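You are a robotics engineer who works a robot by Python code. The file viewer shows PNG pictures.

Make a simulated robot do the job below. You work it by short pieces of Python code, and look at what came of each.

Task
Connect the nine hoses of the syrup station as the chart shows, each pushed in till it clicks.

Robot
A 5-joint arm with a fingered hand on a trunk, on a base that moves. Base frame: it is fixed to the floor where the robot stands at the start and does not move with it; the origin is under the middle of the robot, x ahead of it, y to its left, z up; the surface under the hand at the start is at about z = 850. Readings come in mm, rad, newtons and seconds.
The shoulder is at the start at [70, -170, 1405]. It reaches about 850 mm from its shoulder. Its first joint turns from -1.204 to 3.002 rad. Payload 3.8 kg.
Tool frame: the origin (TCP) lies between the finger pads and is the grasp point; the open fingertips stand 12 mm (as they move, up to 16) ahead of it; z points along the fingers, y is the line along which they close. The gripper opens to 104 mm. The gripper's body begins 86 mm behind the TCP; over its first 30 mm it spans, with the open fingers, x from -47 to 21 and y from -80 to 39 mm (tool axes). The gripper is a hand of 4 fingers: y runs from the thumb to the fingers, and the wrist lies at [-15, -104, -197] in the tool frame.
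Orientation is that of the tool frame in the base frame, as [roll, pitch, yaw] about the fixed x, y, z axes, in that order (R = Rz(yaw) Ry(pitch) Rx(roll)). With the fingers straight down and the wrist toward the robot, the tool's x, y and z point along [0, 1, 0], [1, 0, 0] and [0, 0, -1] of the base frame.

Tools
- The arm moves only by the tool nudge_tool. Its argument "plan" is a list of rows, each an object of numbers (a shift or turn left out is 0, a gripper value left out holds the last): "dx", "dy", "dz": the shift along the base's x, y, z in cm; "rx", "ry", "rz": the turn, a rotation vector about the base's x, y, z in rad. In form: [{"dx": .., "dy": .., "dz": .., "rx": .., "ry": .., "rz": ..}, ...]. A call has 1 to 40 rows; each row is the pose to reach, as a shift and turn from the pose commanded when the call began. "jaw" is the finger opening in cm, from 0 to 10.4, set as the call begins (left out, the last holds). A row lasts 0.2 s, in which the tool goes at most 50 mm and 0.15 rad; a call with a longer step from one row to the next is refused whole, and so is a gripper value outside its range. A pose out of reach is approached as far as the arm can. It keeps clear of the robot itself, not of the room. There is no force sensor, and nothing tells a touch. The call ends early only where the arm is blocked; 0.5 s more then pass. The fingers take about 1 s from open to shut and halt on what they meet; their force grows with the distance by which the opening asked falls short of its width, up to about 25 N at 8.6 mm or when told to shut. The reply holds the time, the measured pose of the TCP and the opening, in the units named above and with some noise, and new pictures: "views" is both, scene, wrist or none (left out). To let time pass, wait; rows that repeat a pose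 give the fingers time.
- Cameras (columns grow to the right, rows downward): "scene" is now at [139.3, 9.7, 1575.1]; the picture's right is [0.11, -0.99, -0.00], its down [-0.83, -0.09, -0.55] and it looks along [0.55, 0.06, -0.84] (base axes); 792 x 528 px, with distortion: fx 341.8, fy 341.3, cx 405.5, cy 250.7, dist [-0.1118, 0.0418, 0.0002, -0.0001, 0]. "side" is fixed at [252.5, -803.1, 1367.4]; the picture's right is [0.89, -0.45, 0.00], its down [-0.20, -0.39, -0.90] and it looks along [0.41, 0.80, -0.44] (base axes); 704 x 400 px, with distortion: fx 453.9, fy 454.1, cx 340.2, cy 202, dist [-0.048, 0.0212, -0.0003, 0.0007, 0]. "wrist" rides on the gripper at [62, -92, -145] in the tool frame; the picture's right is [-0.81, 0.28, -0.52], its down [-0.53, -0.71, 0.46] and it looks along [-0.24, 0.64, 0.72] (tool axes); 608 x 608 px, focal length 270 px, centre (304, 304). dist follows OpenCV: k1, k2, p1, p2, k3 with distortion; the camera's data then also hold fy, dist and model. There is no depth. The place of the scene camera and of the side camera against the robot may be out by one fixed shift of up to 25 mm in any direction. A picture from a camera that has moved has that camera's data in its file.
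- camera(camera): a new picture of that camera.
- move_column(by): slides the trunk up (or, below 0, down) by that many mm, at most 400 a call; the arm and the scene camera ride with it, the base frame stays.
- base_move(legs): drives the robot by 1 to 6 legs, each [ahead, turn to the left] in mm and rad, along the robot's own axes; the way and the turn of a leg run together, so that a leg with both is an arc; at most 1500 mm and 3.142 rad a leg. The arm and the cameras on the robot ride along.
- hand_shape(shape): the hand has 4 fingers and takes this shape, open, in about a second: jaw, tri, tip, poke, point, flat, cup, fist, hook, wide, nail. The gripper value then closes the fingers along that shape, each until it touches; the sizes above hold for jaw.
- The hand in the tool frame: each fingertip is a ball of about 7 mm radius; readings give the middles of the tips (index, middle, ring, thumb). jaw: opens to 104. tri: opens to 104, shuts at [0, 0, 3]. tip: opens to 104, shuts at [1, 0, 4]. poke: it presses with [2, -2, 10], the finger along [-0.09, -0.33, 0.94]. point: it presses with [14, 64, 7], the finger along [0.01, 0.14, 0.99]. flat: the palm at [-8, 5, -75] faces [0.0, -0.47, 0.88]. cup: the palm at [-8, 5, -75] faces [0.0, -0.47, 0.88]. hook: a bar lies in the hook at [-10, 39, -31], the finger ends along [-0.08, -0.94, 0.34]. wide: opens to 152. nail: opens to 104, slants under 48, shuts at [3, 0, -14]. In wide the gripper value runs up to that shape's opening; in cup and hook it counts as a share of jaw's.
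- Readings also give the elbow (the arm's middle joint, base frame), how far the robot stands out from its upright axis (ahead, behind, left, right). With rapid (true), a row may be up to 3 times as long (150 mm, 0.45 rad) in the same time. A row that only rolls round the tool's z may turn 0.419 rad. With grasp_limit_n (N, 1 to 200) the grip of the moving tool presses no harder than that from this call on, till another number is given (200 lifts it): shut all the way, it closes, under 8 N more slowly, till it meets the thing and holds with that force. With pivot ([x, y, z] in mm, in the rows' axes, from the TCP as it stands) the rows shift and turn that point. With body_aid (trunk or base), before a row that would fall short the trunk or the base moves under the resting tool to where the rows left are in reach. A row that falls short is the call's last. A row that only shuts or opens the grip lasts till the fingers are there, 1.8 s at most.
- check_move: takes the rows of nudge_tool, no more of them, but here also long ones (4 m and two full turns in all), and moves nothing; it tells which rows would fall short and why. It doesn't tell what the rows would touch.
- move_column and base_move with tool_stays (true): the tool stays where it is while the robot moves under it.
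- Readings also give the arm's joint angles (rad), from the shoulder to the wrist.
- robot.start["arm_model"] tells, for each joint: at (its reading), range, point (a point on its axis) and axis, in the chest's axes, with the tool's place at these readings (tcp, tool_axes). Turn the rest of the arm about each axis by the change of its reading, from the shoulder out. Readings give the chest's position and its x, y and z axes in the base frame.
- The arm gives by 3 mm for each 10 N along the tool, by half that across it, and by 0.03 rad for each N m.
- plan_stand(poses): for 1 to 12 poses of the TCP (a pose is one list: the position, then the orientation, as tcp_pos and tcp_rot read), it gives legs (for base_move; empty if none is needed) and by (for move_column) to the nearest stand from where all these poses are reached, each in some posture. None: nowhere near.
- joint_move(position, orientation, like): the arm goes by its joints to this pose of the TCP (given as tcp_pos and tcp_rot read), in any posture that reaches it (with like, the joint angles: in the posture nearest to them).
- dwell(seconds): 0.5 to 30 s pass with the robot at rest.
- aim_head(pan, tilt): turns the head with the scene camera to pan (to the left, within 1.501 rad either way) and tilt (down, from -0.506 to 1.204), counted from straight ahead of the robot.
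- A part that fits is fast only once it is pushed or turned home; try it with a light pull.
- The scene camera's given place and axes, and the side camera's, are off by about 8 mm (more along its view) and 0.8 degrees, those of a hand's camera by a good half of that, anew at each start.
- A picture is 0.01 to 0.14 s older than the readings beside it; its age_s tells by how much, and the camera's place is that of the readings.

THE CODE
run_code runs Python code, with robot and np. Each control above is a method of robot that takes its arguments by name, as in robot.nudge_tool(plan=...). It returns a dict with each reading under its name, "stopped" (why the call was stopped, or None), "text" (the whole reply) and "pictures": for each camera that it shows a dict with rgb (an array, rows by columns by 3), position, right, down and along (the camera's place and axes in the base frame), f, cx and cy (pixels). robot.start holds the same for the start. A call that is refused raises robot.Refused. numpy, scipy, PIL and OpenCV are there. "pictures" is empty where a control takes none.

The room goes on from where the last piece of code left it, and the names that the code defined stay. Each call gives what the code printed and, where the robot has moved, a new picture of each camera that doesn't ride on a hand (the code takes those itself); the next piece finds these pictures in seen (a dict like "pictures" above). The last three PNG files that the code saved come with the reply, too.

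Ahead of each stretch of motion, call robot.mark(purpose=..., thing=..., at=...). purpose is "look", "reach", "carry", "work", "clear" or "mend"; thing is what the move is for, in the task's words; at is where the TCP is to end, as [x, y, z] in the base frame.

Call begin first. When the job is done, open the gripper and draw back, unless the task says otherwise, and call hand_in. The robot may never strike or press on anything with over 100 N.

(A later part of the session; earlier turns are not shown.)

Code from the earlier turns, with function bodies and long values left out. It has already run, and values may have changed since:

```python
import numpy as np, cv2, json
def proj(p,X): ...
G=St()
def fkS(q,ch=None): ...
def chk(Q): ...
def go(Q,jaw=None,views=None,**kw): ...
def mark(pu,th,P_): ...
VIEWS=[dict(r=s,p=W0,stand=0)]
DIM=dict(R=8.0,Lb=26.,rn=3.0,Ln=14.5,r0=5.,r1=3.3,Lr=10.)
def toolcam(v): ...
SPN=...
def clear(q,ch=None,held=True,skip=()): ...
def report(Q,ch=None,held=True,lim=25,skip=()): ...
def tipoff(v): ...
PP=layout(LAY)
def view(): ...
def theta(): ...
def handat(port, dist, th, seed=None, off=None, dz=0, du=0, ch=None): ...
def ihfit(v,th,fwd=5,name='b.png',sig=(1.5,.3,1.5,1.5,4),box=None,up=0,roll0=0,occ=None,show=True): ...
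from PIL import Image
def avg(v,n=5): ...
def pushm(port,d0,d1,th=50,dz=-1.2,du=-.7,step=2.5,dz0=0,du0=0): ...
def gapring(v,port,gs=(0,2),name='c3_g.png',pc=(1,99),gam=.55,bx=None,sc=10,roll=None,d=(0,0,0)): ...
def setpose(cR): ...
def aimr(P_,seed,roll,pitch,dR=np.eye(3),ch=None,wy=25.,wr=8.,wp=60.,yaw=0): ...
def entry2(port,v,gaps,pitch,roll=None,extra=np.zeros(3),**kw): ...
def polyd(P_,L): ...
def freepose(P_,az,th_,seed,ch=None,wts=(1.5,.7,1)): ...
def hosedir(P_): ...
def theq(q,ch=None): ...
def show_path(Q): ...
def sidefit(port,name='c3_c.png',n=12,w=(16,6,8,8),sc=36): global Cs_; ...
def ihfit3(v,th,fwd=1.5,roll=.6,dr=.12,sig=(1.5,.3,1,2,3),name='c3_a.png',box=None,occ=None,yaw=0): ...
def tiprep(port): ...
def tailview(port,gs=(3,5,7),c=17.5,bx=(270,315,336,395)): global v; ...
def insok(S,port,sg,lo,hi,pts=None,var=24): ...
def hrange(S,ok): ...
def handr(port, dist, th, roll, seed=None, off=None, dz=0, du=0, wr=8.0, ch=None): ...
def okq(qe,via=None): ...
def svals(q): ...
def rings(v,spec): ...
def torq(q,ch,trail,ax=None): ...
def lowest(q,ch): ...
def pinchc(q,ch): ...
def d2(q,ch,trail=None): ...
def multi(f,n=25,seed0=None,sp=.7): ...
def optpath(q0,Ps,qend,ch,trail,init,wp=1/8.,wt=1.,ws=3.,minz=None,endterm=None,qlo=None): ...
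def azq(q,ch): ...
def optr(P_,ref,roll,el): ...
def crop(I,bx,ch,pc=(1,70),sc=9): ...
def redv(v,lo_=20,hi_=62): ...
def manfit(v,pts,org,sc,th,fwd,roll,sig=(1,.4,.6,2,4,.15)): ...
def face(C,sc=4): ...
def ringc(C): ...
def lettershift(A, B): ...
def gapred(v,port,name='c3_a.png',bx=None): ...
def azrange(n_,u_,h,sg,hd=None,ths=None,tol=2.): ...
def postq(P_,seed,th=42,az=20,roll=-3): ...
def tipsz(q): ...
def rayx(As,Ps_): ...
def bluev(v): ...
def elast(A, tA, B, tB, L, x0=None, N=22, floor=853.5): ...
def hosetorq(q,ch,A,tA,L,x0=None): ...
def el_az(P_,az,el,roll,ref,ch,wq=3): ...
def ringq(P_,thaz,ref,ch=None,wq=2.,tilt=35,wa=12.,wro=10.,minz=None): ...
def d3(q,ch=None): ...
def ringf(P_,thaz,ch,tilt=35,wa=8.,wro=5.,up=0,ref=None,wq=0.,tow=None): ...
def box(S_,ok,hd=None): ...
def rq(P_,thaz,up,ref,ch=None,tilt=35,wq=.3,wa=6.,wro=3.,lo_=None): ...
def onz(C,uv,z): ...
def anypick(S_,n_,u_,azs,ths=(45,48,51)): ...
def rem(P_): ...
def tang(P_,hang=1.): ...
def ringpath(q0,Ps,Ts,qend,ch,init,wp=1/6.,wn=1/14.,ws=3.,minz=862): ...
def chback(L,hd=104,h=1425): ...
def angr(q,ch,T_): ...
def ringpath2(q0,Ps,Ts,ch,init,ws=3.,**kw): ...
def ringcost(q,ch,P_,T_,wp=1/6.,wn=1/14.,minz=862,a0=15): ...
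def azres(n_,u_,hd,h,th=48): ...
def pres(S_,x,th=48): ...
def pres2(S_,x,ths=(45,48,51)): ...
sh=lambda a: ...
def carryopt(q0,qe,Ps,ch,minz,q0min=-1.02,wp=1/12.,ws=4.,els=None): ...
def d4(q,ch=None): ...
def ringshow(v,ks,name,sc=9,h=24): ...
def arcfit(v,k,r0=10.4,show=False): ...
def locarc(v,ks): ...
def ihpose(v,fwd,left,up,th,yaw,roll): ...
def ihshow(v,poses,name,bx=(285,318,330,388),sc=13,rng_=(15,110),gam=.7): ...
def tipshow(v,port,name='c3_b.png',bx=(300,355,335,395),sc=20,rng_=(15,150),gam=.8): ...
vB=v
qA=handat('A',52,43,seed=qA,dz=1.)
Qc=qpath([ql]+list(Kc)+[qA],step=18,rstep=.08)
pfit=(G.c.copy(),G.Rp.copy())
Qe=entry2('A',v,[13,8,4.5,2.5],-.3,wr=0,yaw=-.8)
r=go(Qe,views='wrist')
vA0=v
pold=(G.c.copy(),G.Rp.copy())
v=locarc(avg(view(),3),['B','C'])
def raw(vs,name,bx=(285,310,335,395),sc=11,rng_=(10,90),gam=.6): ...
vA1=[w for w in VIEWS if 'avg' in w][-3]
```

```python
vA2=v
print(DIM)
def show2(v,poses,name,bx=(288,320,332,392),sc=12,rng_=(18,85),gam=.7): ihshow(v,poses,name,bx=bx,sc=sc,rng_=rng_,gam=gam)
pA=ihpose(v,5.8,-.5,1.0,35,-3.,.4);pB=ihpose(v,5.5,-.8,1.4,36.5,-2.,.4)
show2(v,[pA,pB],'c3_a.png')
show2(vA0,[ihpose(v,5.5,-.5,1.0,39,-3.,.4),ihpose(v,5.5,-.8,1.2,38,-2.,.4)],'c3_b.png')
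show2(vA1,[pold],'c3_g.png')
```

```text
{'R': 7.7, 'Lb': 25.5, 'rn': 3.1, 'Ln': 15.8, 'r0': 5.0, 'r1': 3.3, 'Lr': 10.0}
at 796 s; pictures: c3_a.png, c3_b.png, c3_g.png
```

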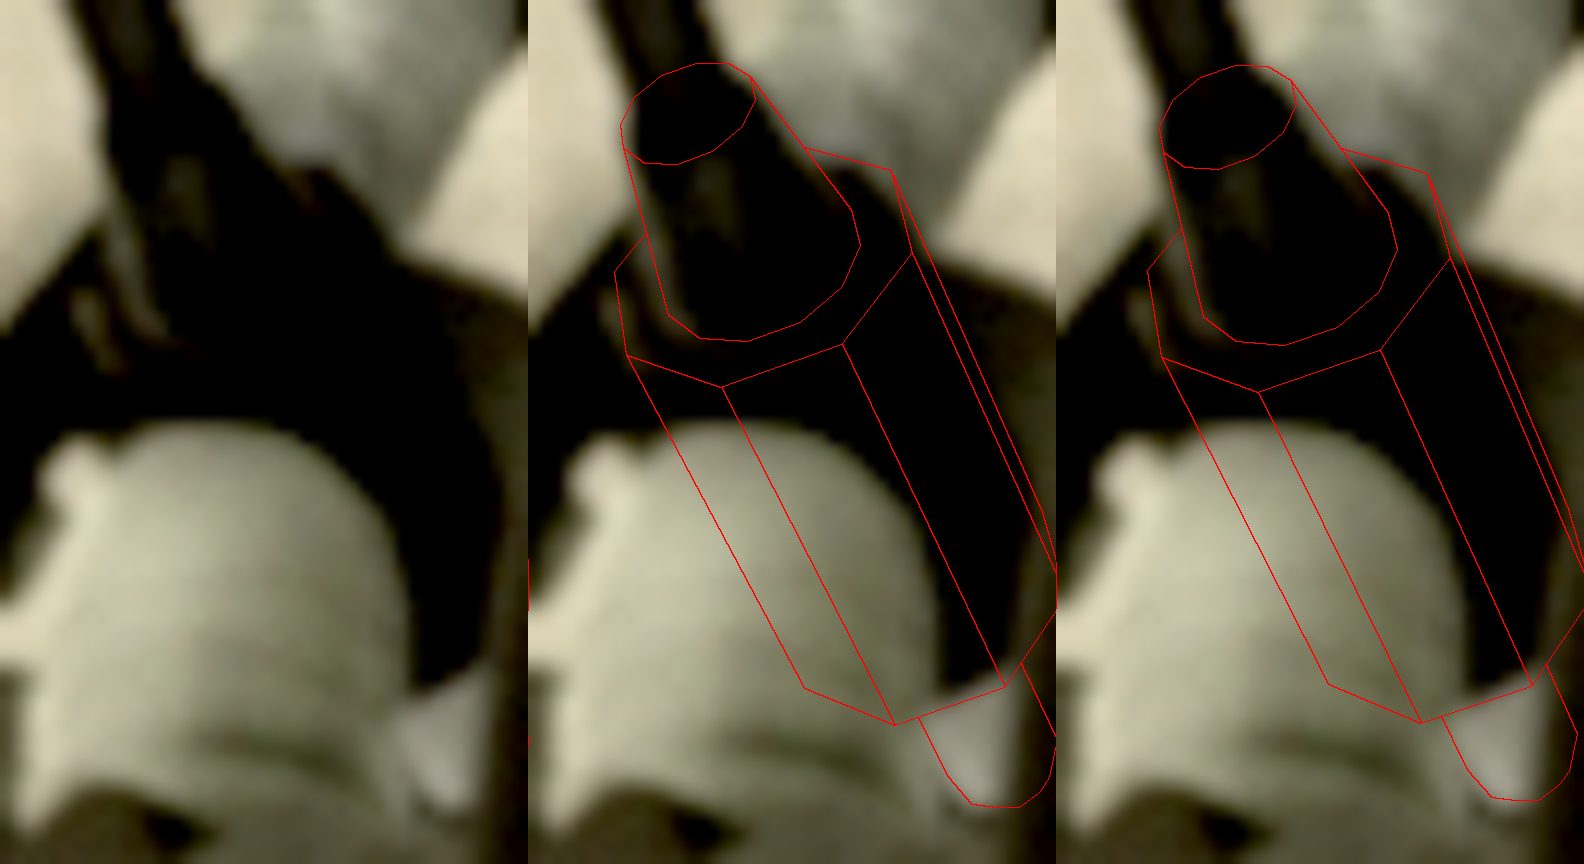

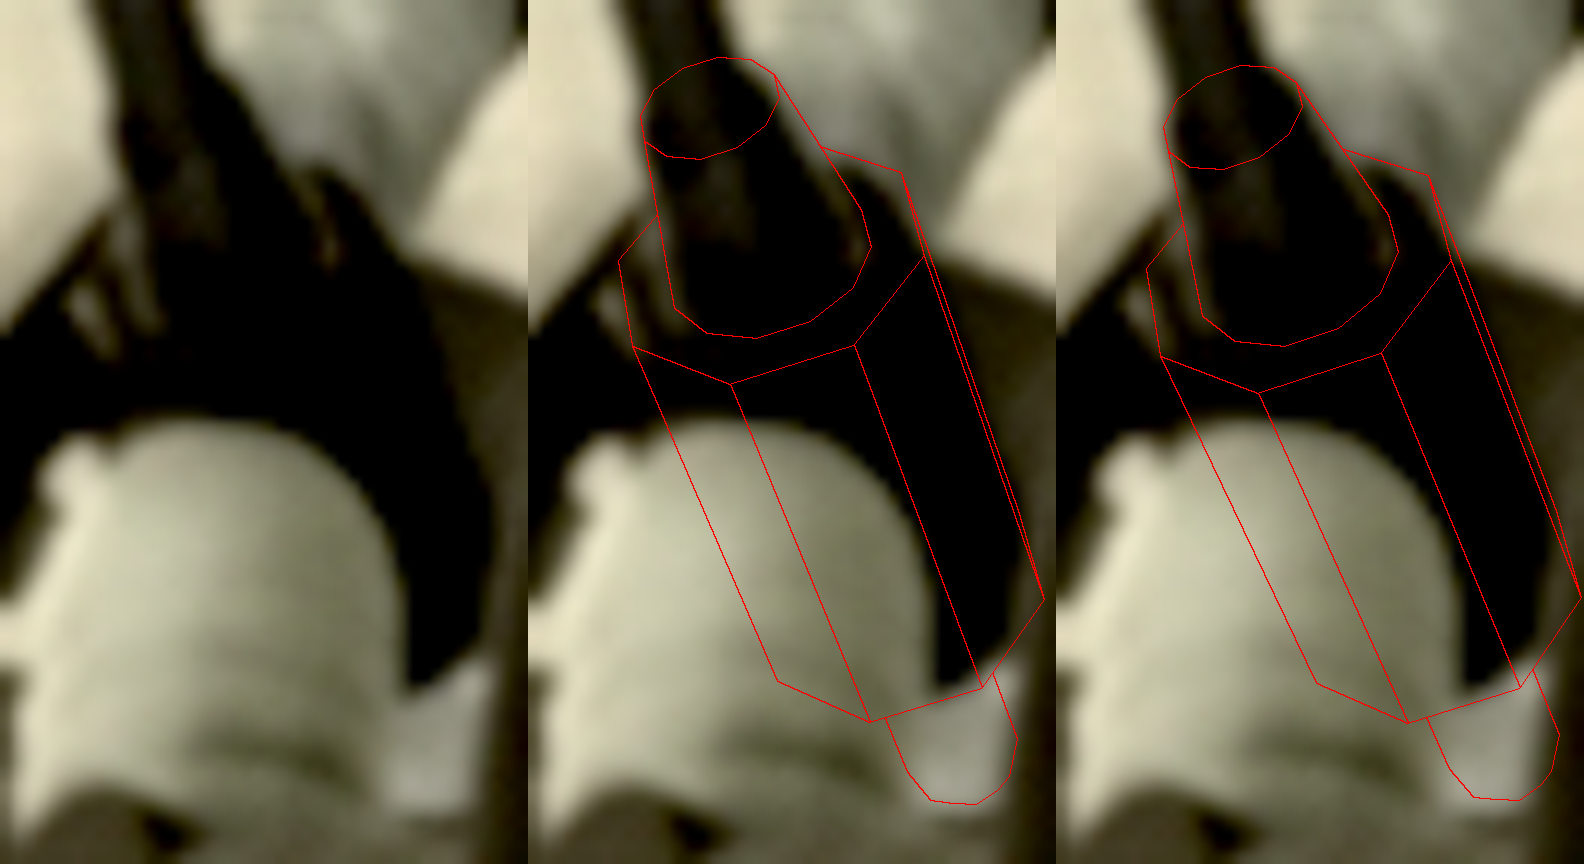

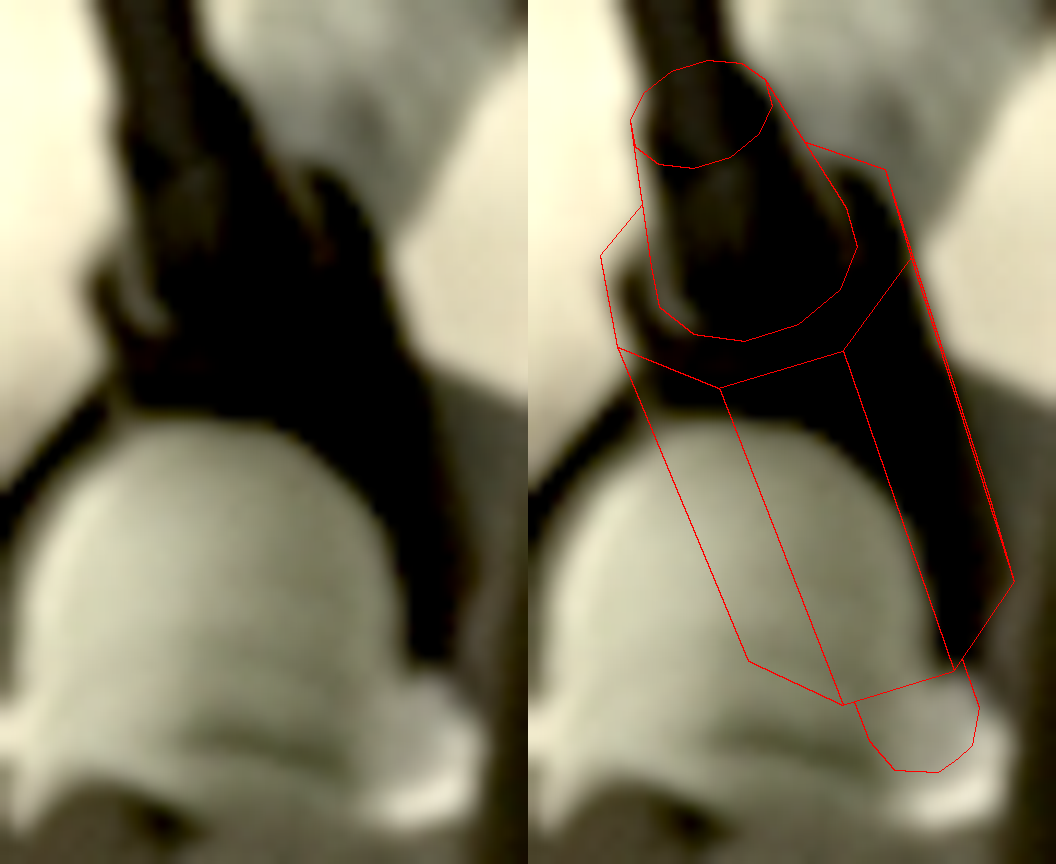

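```python
def hosex(I,rows_=range(292,314)):
    I=np.asarray(I,float).mean(2);o=[]
    for y in rows_:
        s=I[y,270:306];bg=np.median(np.r_[s[:6]]);w=(bg*.8-s).clip(0);o.append(270+(w*np.arange(len(s))).sum()/w.sum())
    return np.array(o)
hx=[hosex(w['avg']) for w in (vA1,vA0,vA2)];print([h_.mean().round(2) for h_ in hx]);print(hx[1].round(1),hx[2].round(1))
# model check: how far does a point 45 mm behind the pinch move per degree
Ct=toolcam(vA2)
for th_ in (39.3,35,31):
    c_,R_=ihpose(vA2,5.8,-.5,1.0,th_,-3.,.4);uv=proj(Ct,[c_-s*R_[:,0] for s in (23,30,40,50,60)]);print(th_,np.interp(302.5,uv[::-1,1],uv[::-1,0]).round(2),uv[:,1].round())
v=vA2
def entryrows(th_,yaw=1.,hp=41.3):
    setpose(ihpose(vA2,5.8,-.5,1.0+(35-th_)*.04,th_,-3.,.4));pit=hp-th_;Q=[];q=G.q;off=tipoff(vA2)
    for g_ in (2.8,2.6,1.3,-.3,-2.,-3.8):
        q=aimr(PP['A']-[g_,0,0]-off+[0,0,-.1*min(g_,1.5)],q,20,pit,dR=vA2['dR'],wr=0,yaw=yaw);Q.append(q)
    return np.array(Q)
def clr(q,k='B'):
    ch=(G.ch[0]+vA2['off'],G.ch[1]);d=clear(q,ch,False)[k];return round(float(d.min()),1),SPN[d.argmin()]
print('now',clr(G.q),d4(G.q))
for th_,yaw,hp in [(30,0,41.3),(30,3,41.3),(30,3,44),(30,5,44),(30,0,38)]:
    Q=entryrows(th_,yaw,hp);print(th_,yaw,hp,[clr(q) for q in Q[[0,3,5]]],d4(Q[0]))
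```

```text
[np.float64(295.0), np.float64(294.16), np.float64(291.71)]
[291.4 291.7 291.9 292.1 292.3 292.5 292.7 293.  293.3 293.6 293.9 294.3 294.6 294.9 295.2 295.5 295.8 296.  296.3 296.6 296.9 297.3] [288.5 288.8 289.1 289.3 289.5 289.8 290.  290.2 290.6 291.  291.4 291.8 292.1 292.4 292.8 293.2 293.6 293.9 294.3 294.7 295.1 295.3]
39.3 292.87 [328. 319. 305. 289. 272.]
35 287.88 [329. 319. 305. 290. 273.]
31 283.21 [329. 319. 306. 291. 274.]
now (6.1, 'tip2') q [-0.92  1.12  1.07 -0.2   0.79] pinch [ 714. -104.  895.] az -1 el 7 roll 19 low 881 sv 74
30 0 41.3 [(1.9, 'tip2'), (0.2, 'tip2'), (-1.1, 'tip2')] q [-0.88  1.09  1.04 -0.19  0.76] pinch [ 713. -105.  888.] az 0 el 11 roll 18 low 875 sv 75
30 3 41.3 [(0.1, 'tip2'), (-1.4, 'tip2'), (-2.4, 'tip2')] q [-0.89  1.09  1.03 -0.16  0.72] pinch [ 713. -106.  888.] az 3 el 11 roll 19 low 874 sv 75
30 3 44 [(0.3, 'tip2'), (-1.3, 'tip2'), (-2.4, 'tip2')] q [-0.87  1.07  1.05 -0.23  0.67] pinch [ 714. -106.  886.] az 3 el 13 roll 21 low 872 sv 75
30 5 44 [(-0.8, 'tip2'), (-2.3, 'tip2'), (-3.2, 'tip2')] q [-0.87  1.08  1.05 -0.21  0.64] pinch [ 714. -108.  886.] az 5 el 13 roll 22 low 871 sv 75
30 0 38 [(1.7, 'tip2'), (0.2, 'tip2'), (-1.0, 'tip2')] q [-0.9   1.1   1.01 -0.1   0.82] pinch [ 713. -105.  890.] az 0 el 7 roll 17 low 877 sv 75
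at 796 s; pictures: none, as the robot has not moved
```

```python
ths=np.arange(25.,37.1,2);QQ=np.array([entryrows(t_,-3.) for t_ in ths]);print([clr(q) for q in QQ[3][[0,3,5]]],d4(QQ[3][0]))
mark('work','PUMP 1 OUT hose plug into A',fkS(QQ[3][-1])[0])
rp=robot.camera(camera='wrist');pw=rp['pictures']['wrist'];h_=hosex(pw['rgb']).mean();tn=rp.get('time_s',798.5)
thn=35+(h_-291.71)/.62;rate=(35-thn)/max(2.,tn-794.5);thp=thn-rate*1.5
if 26<thp<35.5:
    Qe=np.array([[np.interp(thp,ths,QQ[:,i,j]) for j in range(5)] for i in range(6)])
    r=go(Qe,views='wrist')
print('t',tn,'hose',h_,'theta now',thn,'rate',rate,'planned',thp)
setpose(ihpose(vA2,5.8,-.5,1.0+(35-thp)*.04,thp,-3.,.4))
v=view();v['avg']=v['p']['rgb'].astype(float);print(G.r['fingertips'],hosex(v['avg']).mean())
v=locarc(v,['B','C']);tiprep('A')
show2(v,[(G.c,G.Rp)],'c3_a.png');tipshow(v,'A',bx=(302,355,337,395),rng_=(15,100))
show2(dict(vA2,avg=pw['rgb'].astype(float)),[ihpose(vA2,5.8,-.5,1.0+(35-thn)*.04,thn,-3.,.4)],'c3_g.png')
```

```text
[(3.5, 'tip2'), (2.2, 'tip2'), (0.8, 'tip2')] q [-0.88  1.09  1.05 -0.22  0.8 ] pinch [ 713. -103.  888.] az -4 el 4 roll 17 low 876 sv 74
t 798.5 hose 292.0644004557393 theta now 35.57161363828923 rate -0.14290340957230718 planned 35.78596875264769
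[[2.2, 12.6, -13.0], [-7.7, -3.3, -58.4], [-24.8, -4.3, -65.6], [3.3, -13.9, -15.4]] 292.37688236975697
B 33 [-0.22 -0.11 10.29] rms 0.1
C 41 [-0.29  0.06 10.11] rms 0.11
marks B C p3b maxres 0.13 d [ 0.8 -0.  -0.3  0.5  0.  -0.6] pinch [ 713.6 -104.6  894.7] off [-0.1 -0.7 -0.4]
tip-port [-1.9 -0.1  4.3] yaw,el [-1.1  6.4]
at 796 s; pictures: c3_a.png, c3_b.png, c3_g.png
```

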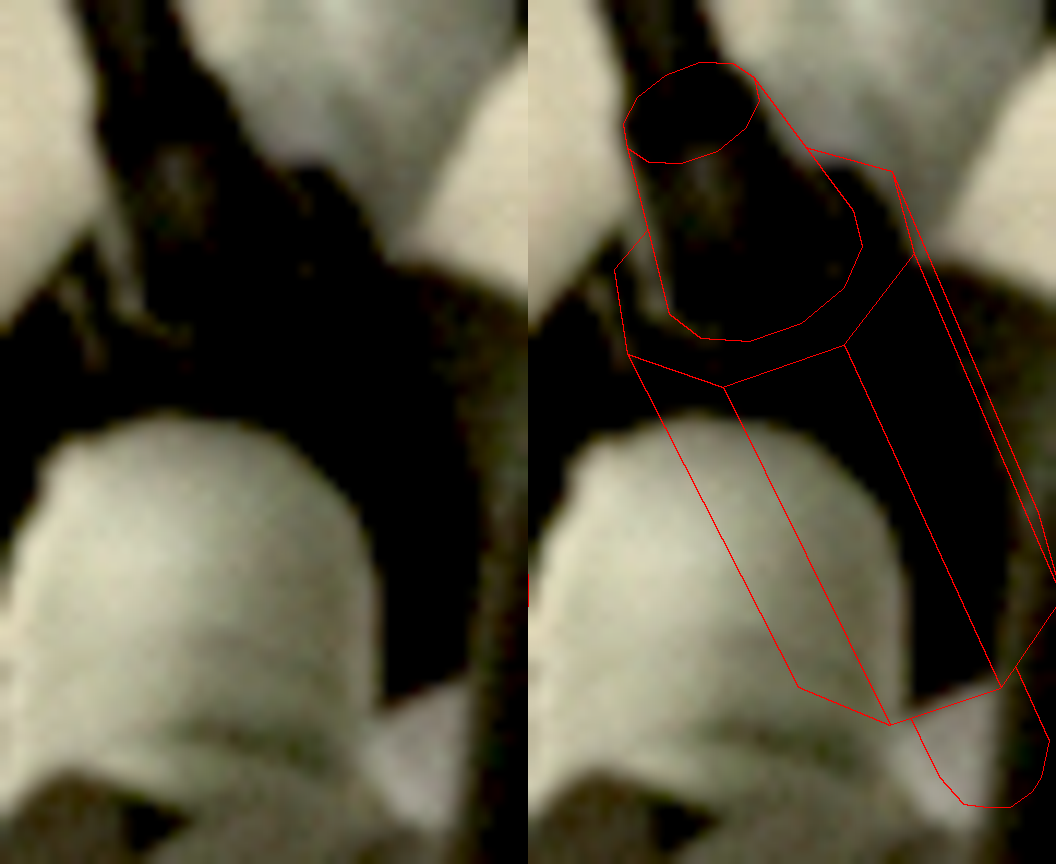

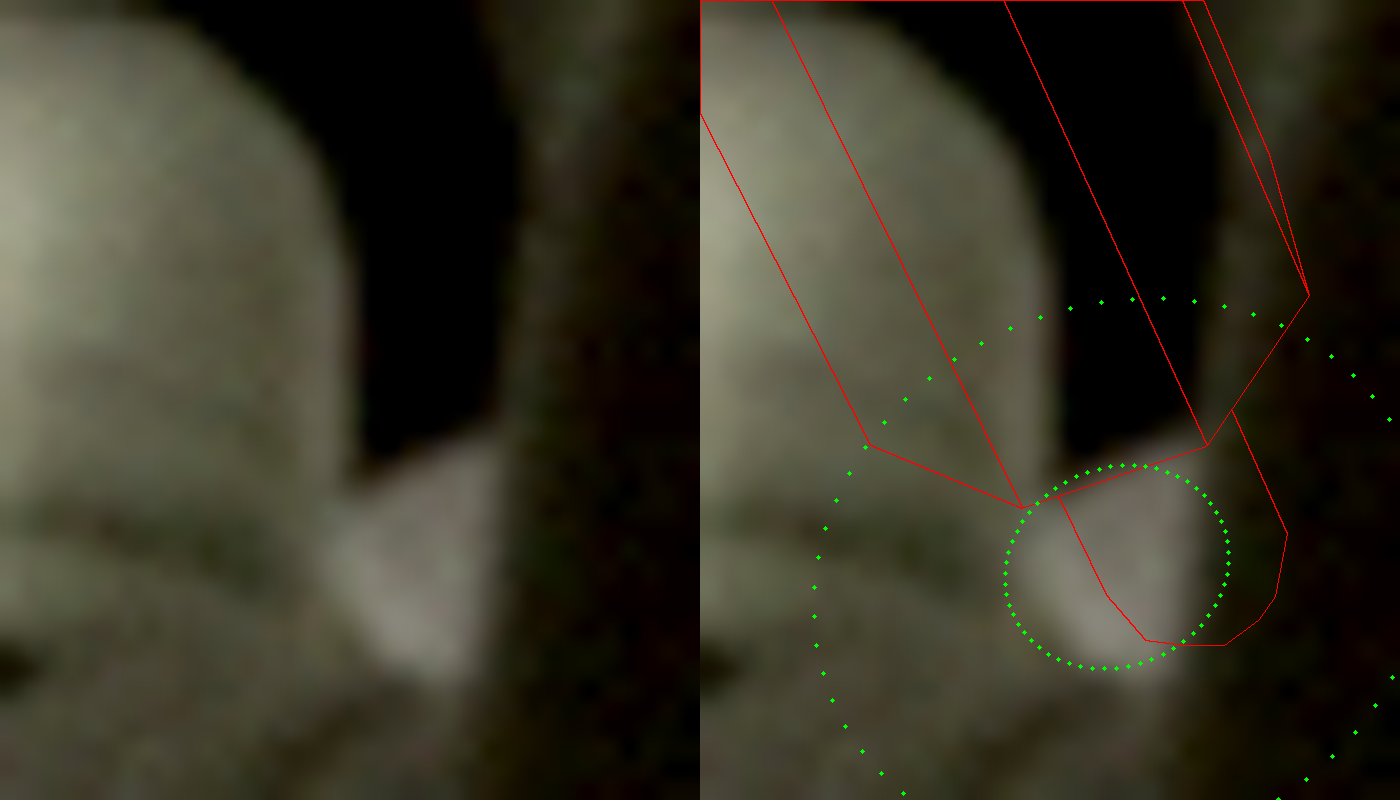

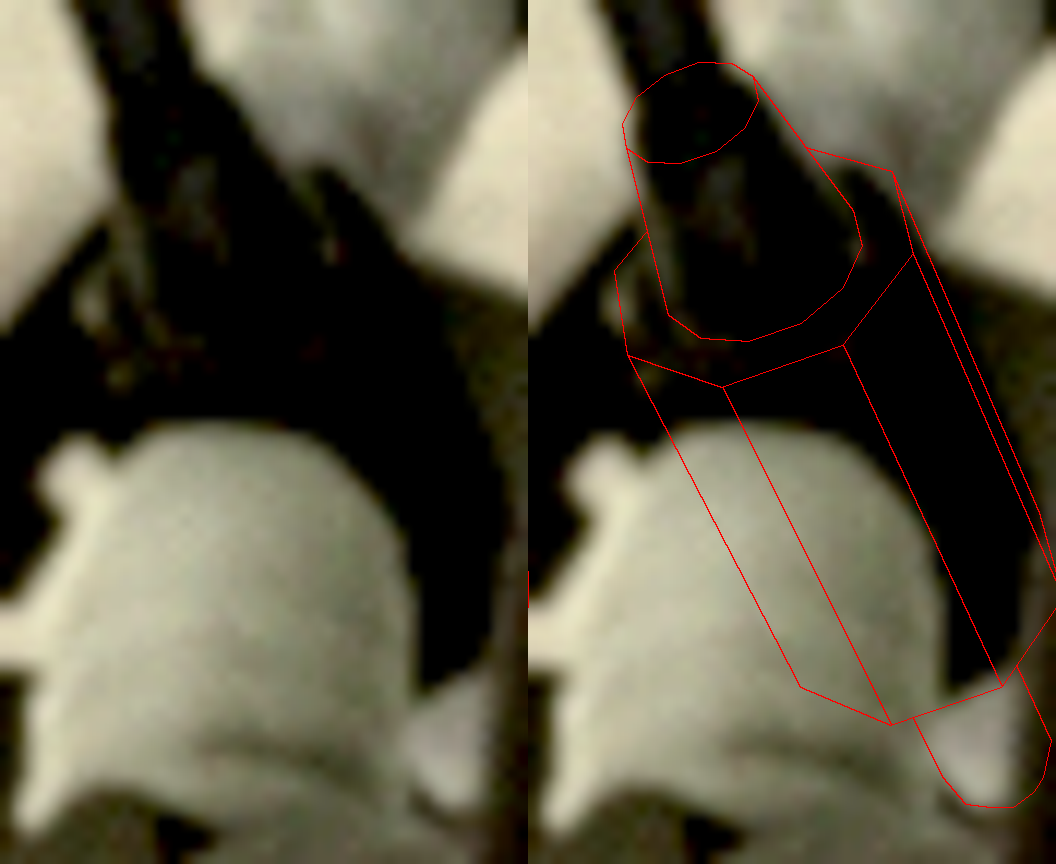

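```python
thp=34.5
Qe=entryrows(thp,-2.5);print([clr(q) for q in Qe[[0,3,5]]],d4(Qe[0]),chk(Qe))
r=go(Qe,views='wrist')
v=view();v['avg']=v['p']['rgb'].astype(float);print(G.r['fingertips'],hosex(v['avg']).mean())
v=locarc(v,['B','C']);tiprep('A')
show2(v,[(G.c,G.Rp)],'c3_a.png');tipshow(v,'A',bx=(302,355,337,395),rng_=(15,100))
```

```text
[(4.4, 'tip2'), (2.8, 'tip2'), (1.6, 'tip2')] q [-0.89  1.1   1.05 -0.2   0.8 ] pinch [ 713. -103.  890.] az -2 el 6 roll 18 low 878 sv 75 every row is in reach
t 800.6 stop None pinch [ 717.4 -103.6  889.7] err [-2.  -0.7 -1.2] [ 0.03  0.13 -0.31] gap 11.1 dq [ 0.009 -0.01  -0.008  0.003 -0.009] base [  28.7 -374.1] 105.66 1415.0
[[2.9, 11.9, -14.4], [-7.7, -3.3, -58.4], [-24.8, -4.3, -65.6], [2.4, -13.6, -14.6]] 290.8037752507213
B 24 [ 0.39 -0.58 10.38] rms 0.1
C 49 [ 0.2  -0.46 10.16] rms 0.1
marks B C p3b maxres 0.14 d [ 1.3 -0.6  0.8  0.8 -0.2  0.5] pinch [ 718.5 -103.1  890.6] off [-1.  -0.2 -0.3]
tip-port [3.  0.7 0.4] yaw,el [-2.3  6.7]
at 801 s; pictures: scene, side, c3_a.png, c3_b.png
```

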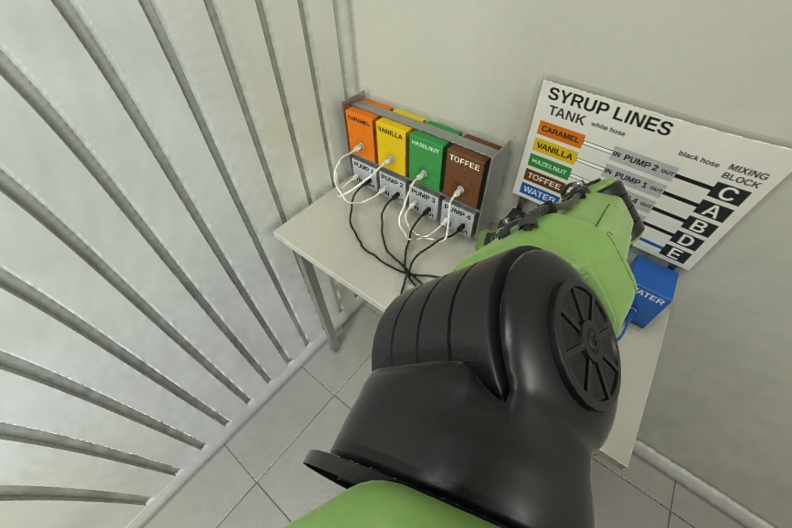

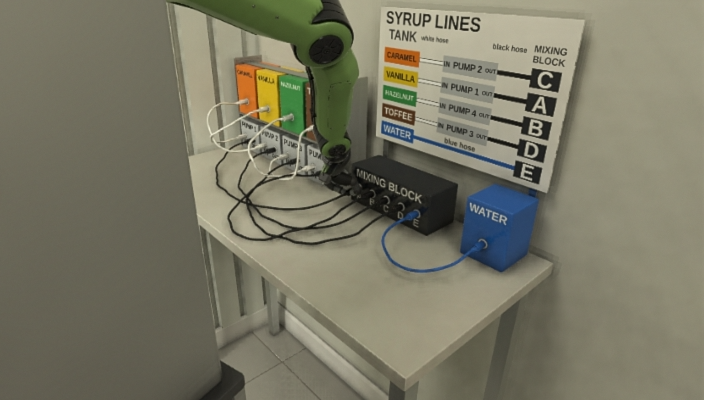

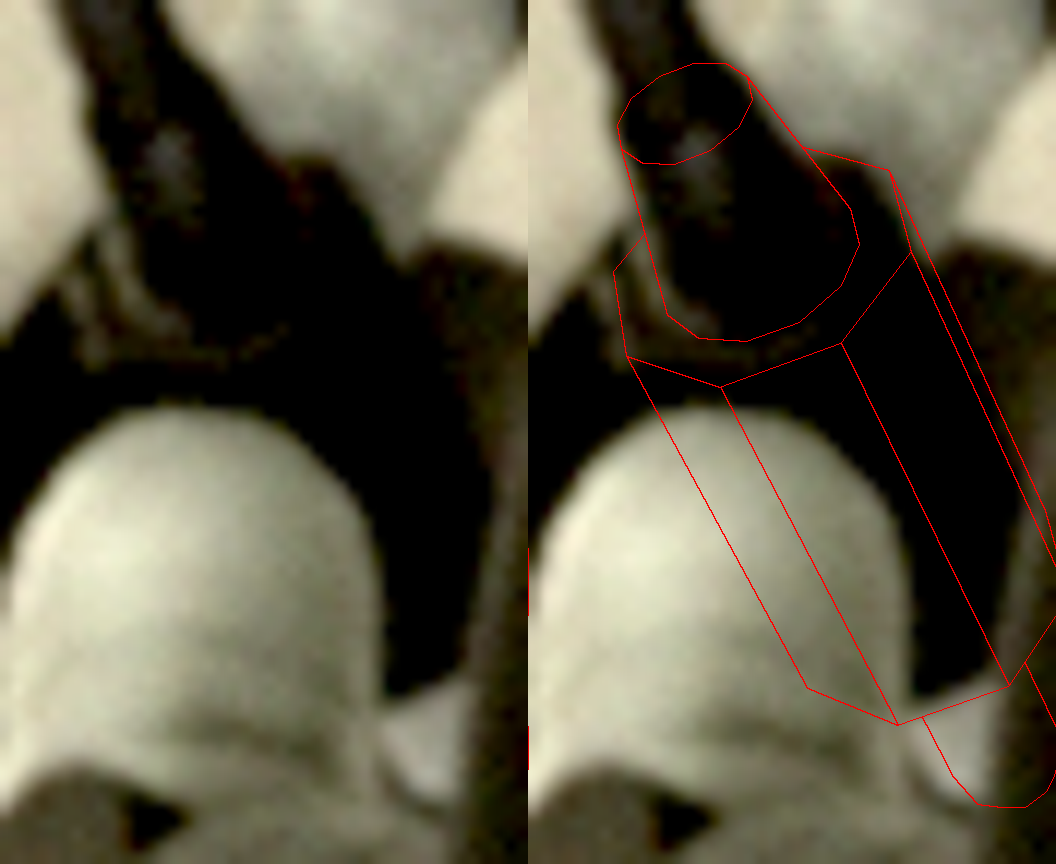

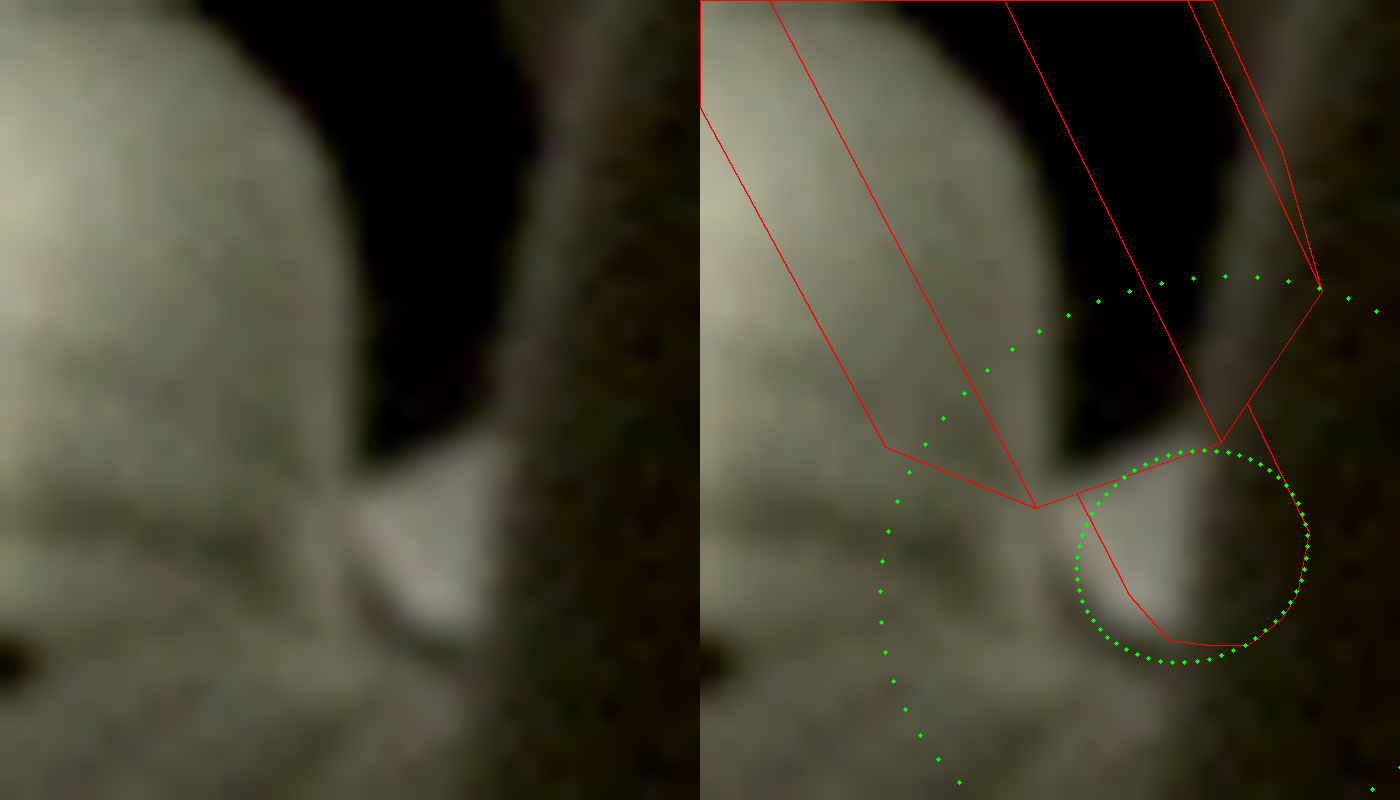

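```python
OFFp=np.array([-.3,-.6,-.3])
Q1=[];q=G.q
for d_,th_,dz,du in [(28.3,41.5,-3.9,1.6),(26.8,42.3,-2.9,1.2),(25.3,44,-1.9,.8),(23.5,46.3,-1.2,.5),(21.5,48.5,-.9,.2),(19.5,50.5,-.8,-.1)]:
    q=handat('A',d_,th_,q,dz=dz,du=du);Q1.append(q);print(d4(q),clr(q))
print(chk(Q1))
r=go(Q1,views='wrist')
v=view();v['avg']=v['p']['rgb'].astype(float);print(G.r['fingertips'])
v=locarc(v,['B','C'])
gapring(v,'A',(2,4,6),'c3_g.png',roll=0,sc=7,gam=.8)
```

```text
q [-0.87  1.09  1.03 -0.22  0.76] pinch [ 721. -103.  892.] az -2 el 8 roll 18 low 879 sv 73 (2.2, 'tip2')
q [-0.87  1.09  1.03 -0.23  0.75] pinch [ 722. -103.  893.] az -2 el 9 roll 19 low 879 sv 73 (2.4, 'tip2')
q [-0.86  1.09  1.04 -0.26  0.72] pinch [ 724. -104.  894.] az -1 el 10 roll 20 low 880 sv 72 (3.2, 'tip2')
q [-0.85  1.08  1.04 -0.29  0.66] pinch [ 726. -104.  894.] az 0 el 12 roll 21 low 879 sv 72 (4.2, 'tip2')
q [-0.84  1.07  1.04 -0.32  0.61] pinch [ 728. -104.  895.] az 1 el 14 roll 23 low 879 sv 71 (5.1, 'tip2')
q [-0.82  1.07  1.04 -0.35  0.55] pinch [ 730. -105.  895.] az 3 el 16 roll 25 low 878 sv 71 (5.8, 'tip2')
every row is in reach
t 802.2 stop None pinch [ 725.  -104.9  894.8] err [-4.8 -0.4 -0. ] [ 0.3   0.34 -0.4 ] gap 10.7 dq [ 0.007 -0.009  0.001 -0.001 -0.001] base [  28.7 -374.1] 105.66 1415.0
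[[4.3, 11.4, -14.0], [-7.9, -1.9, -59.3], [-24.8, -4.3, -65.6], [2.4, -13.6, -14.6]]
B 45 [ 0.13 -0.36 10.18] rms 0.12
C 47 [ 0.21 -0.35 10.13] rms 0.1
marks B C p3b maxres 0.11 d [ 1.  -0.7  0.4 -0.7  0.2 -1.8] pinch [ 725.5 -103.8  893.9] off [-4.3  0.7 -0.8]
at 802 s; pictures: scene, side, c3_g.png
```

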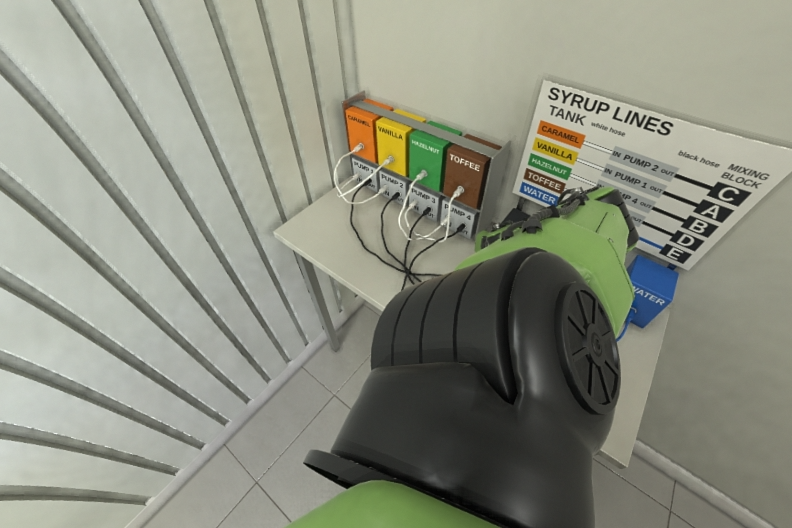

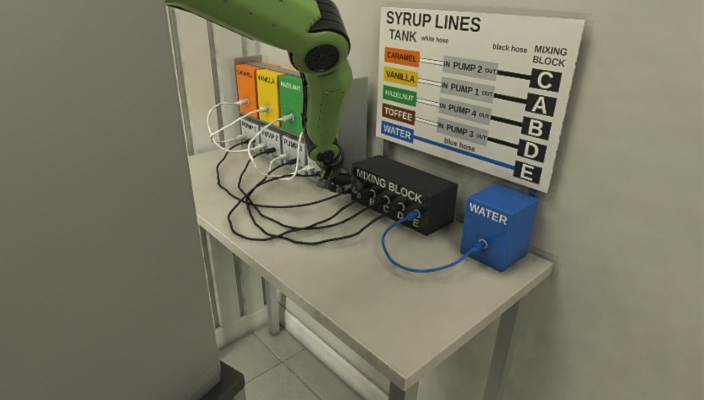

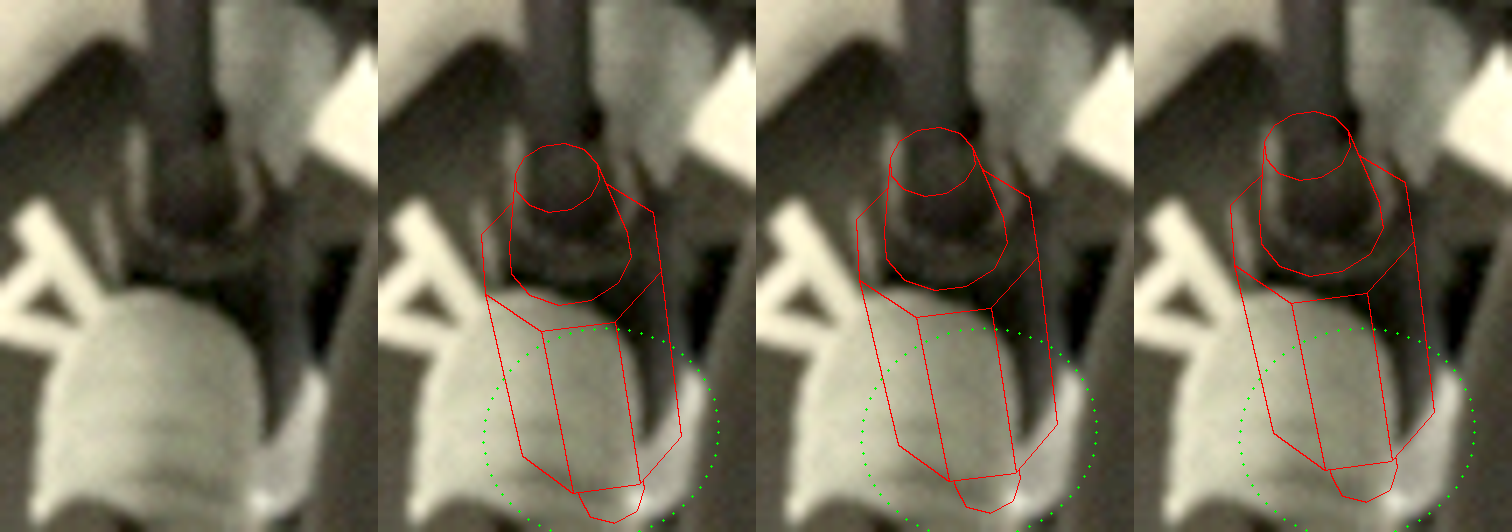

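```python
Q2=[G.q]+pushm('A',19.5,5,52,dz=-.4,du=-2.3,dz0=-.6,du0=-.6);print(chk(Q2))
r=go(Q2,grasp_limit_n=24,views='wrist');print(r['fingertips'])
v=locarc(avg(view(),2),['B','C'])
gapring(v,'A',(0,2,4),'c3_g.png',roll=0,sc=7,gam=.8)
Image.fromarray(v['p']['rgb']).resize((1216,1216),Image.BICUBIC).save('c3_w.png')
```

```text
every row is in reach
t 803.7 stop None pinch [ 736.4 -105.4  893.6] err [-8.   1.2 -1.6] [ 0.14  0.37 -0.36] gap 10.0 dq [ 0.008 -0.012  0.012 -0.012 -0.005] base [  28.7 -374.1] 105.66 1415.0
[[3.1, 11.5, -14.0], [-7.9, -1.9, -59.3], [-24.8, -4.3, -65.6], [4.9, -12.7, -16.0]]
B 42 [ 0.79 -0.11 10.17] rms 0.11
C 47 [ 0.9  -0.12 10.12] rms 0.1
marks B C p3b maxres 0.05 d [-0.4 -0.8  0.1 -0.6 -0.1  0.2] pinch [ 734.6 -104.7  893.6] off [-9.6  2.  -1.6]
at 804 s; pictures: scene, side, c3_g.png, c3_w.png
```

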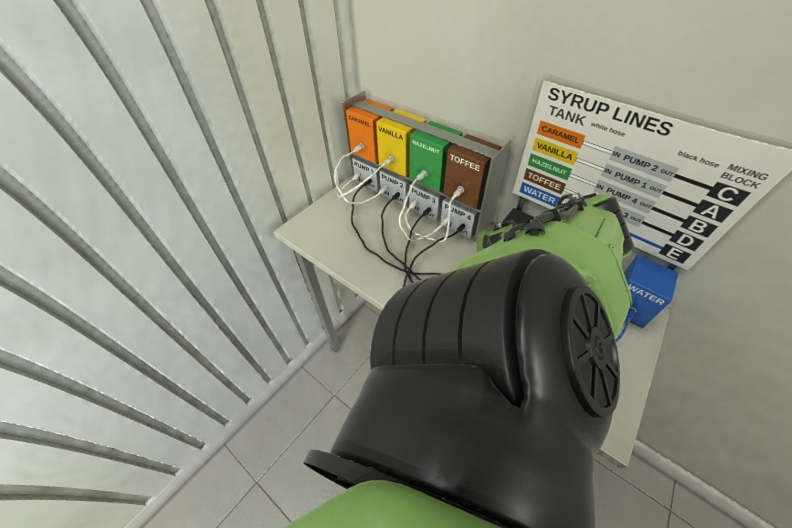

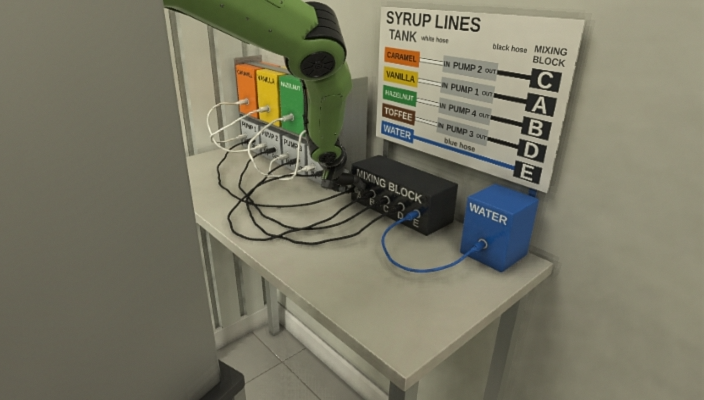

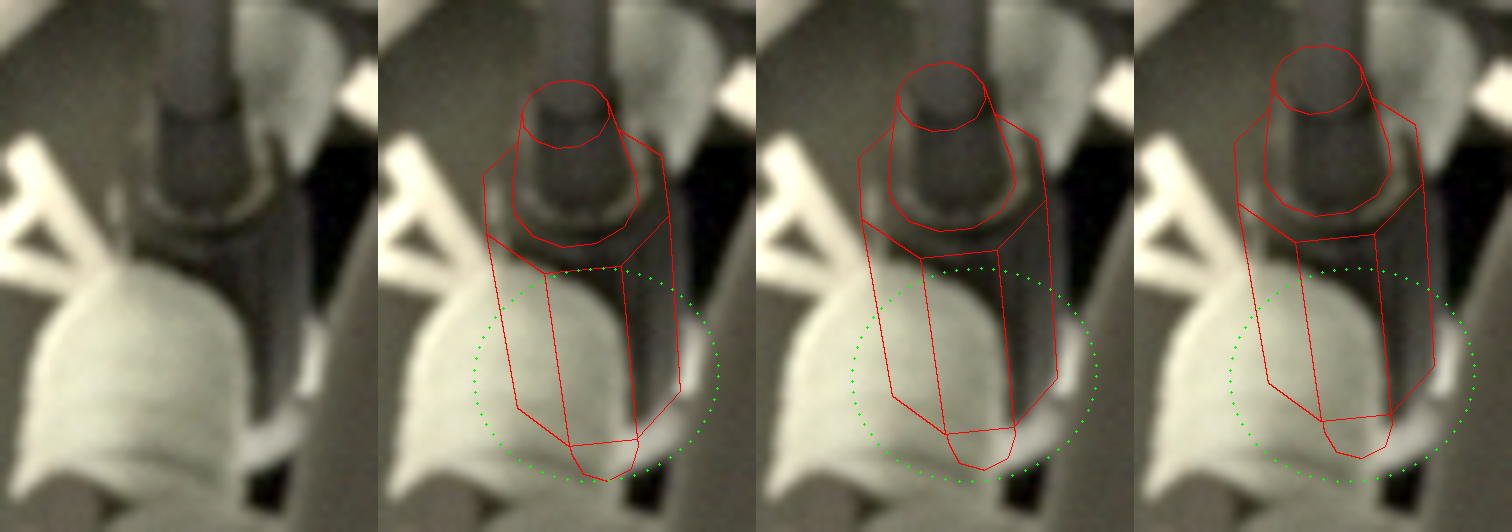

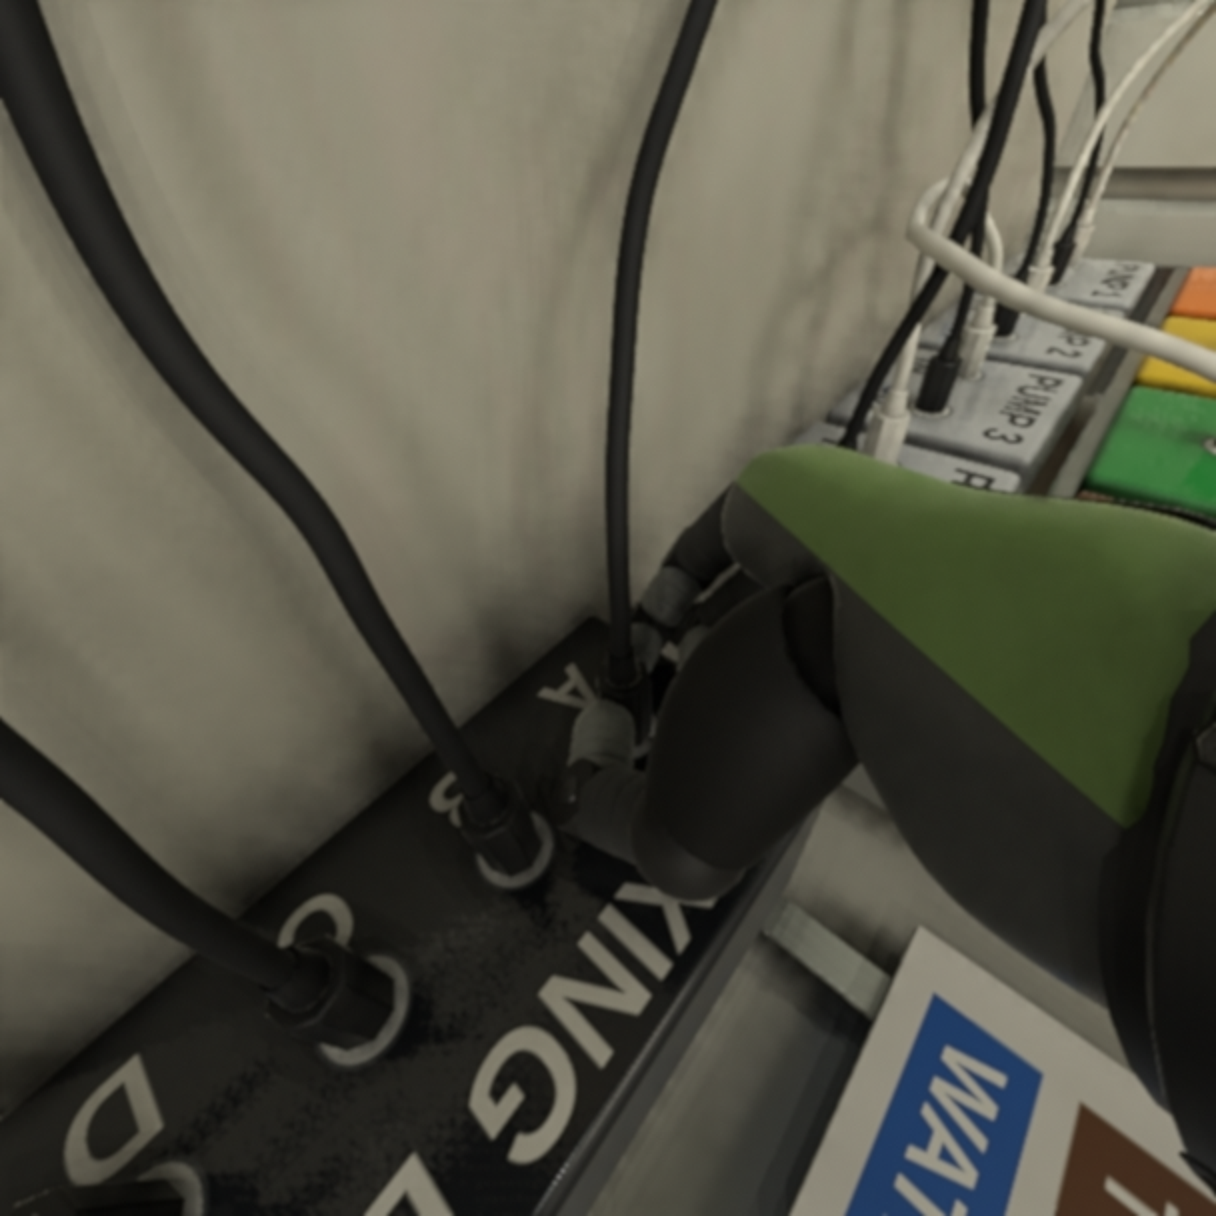

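```python
vAp=v
Q3=pushm('A',5,21.5,52,dz0=-.4,dz=-.5,du0=-2.3,du=.3,step=5.2)
r=go(Q3,grasp_limit_n=18,views='wrist');print(r['fingertips'])
v=locarc(avg(view(),2),['B','C'])
gapring(v,'A',(0,2,4),'c3_g.png',roll=0,sc=7,gam=.8)
gapring(vB,'B',(0,2,4),'c3_b.png',roll=0,sc=7,gam=.8)
```

```text
t 805.0 stop None pinch [ 730.9 -107.2  892.3] err [ 3.1 -3.2 -2.8] [-0.06 -0.01 -0.37] gap 7.6 dq [ 0.008 -0.009 -0.019  0.01  -0.01 ] base [  28.7 -374.1] 105.66 1415.0
[[5.0, 11.3, -12.0], [-7.9, -1.9, -59.3], [-24.8, -4.3, -65.6], [2.9, -12.1, -16.5]]
B 45 [ 0.04 -0.47 10.22] rms 0.1
C 48 [ 0.   -0.53 10.16] rms 0.1
marks B C p3b maxres 0.06 d [ 1.  -0.4  0.7 -0.7  0.1 -0.8] pinch [ 731.8 -106.2  894. ] off [ 4.  -2.1 -1.1]
at 805 s; pictures: scene, side, c3_g.png, c3_b.png
```

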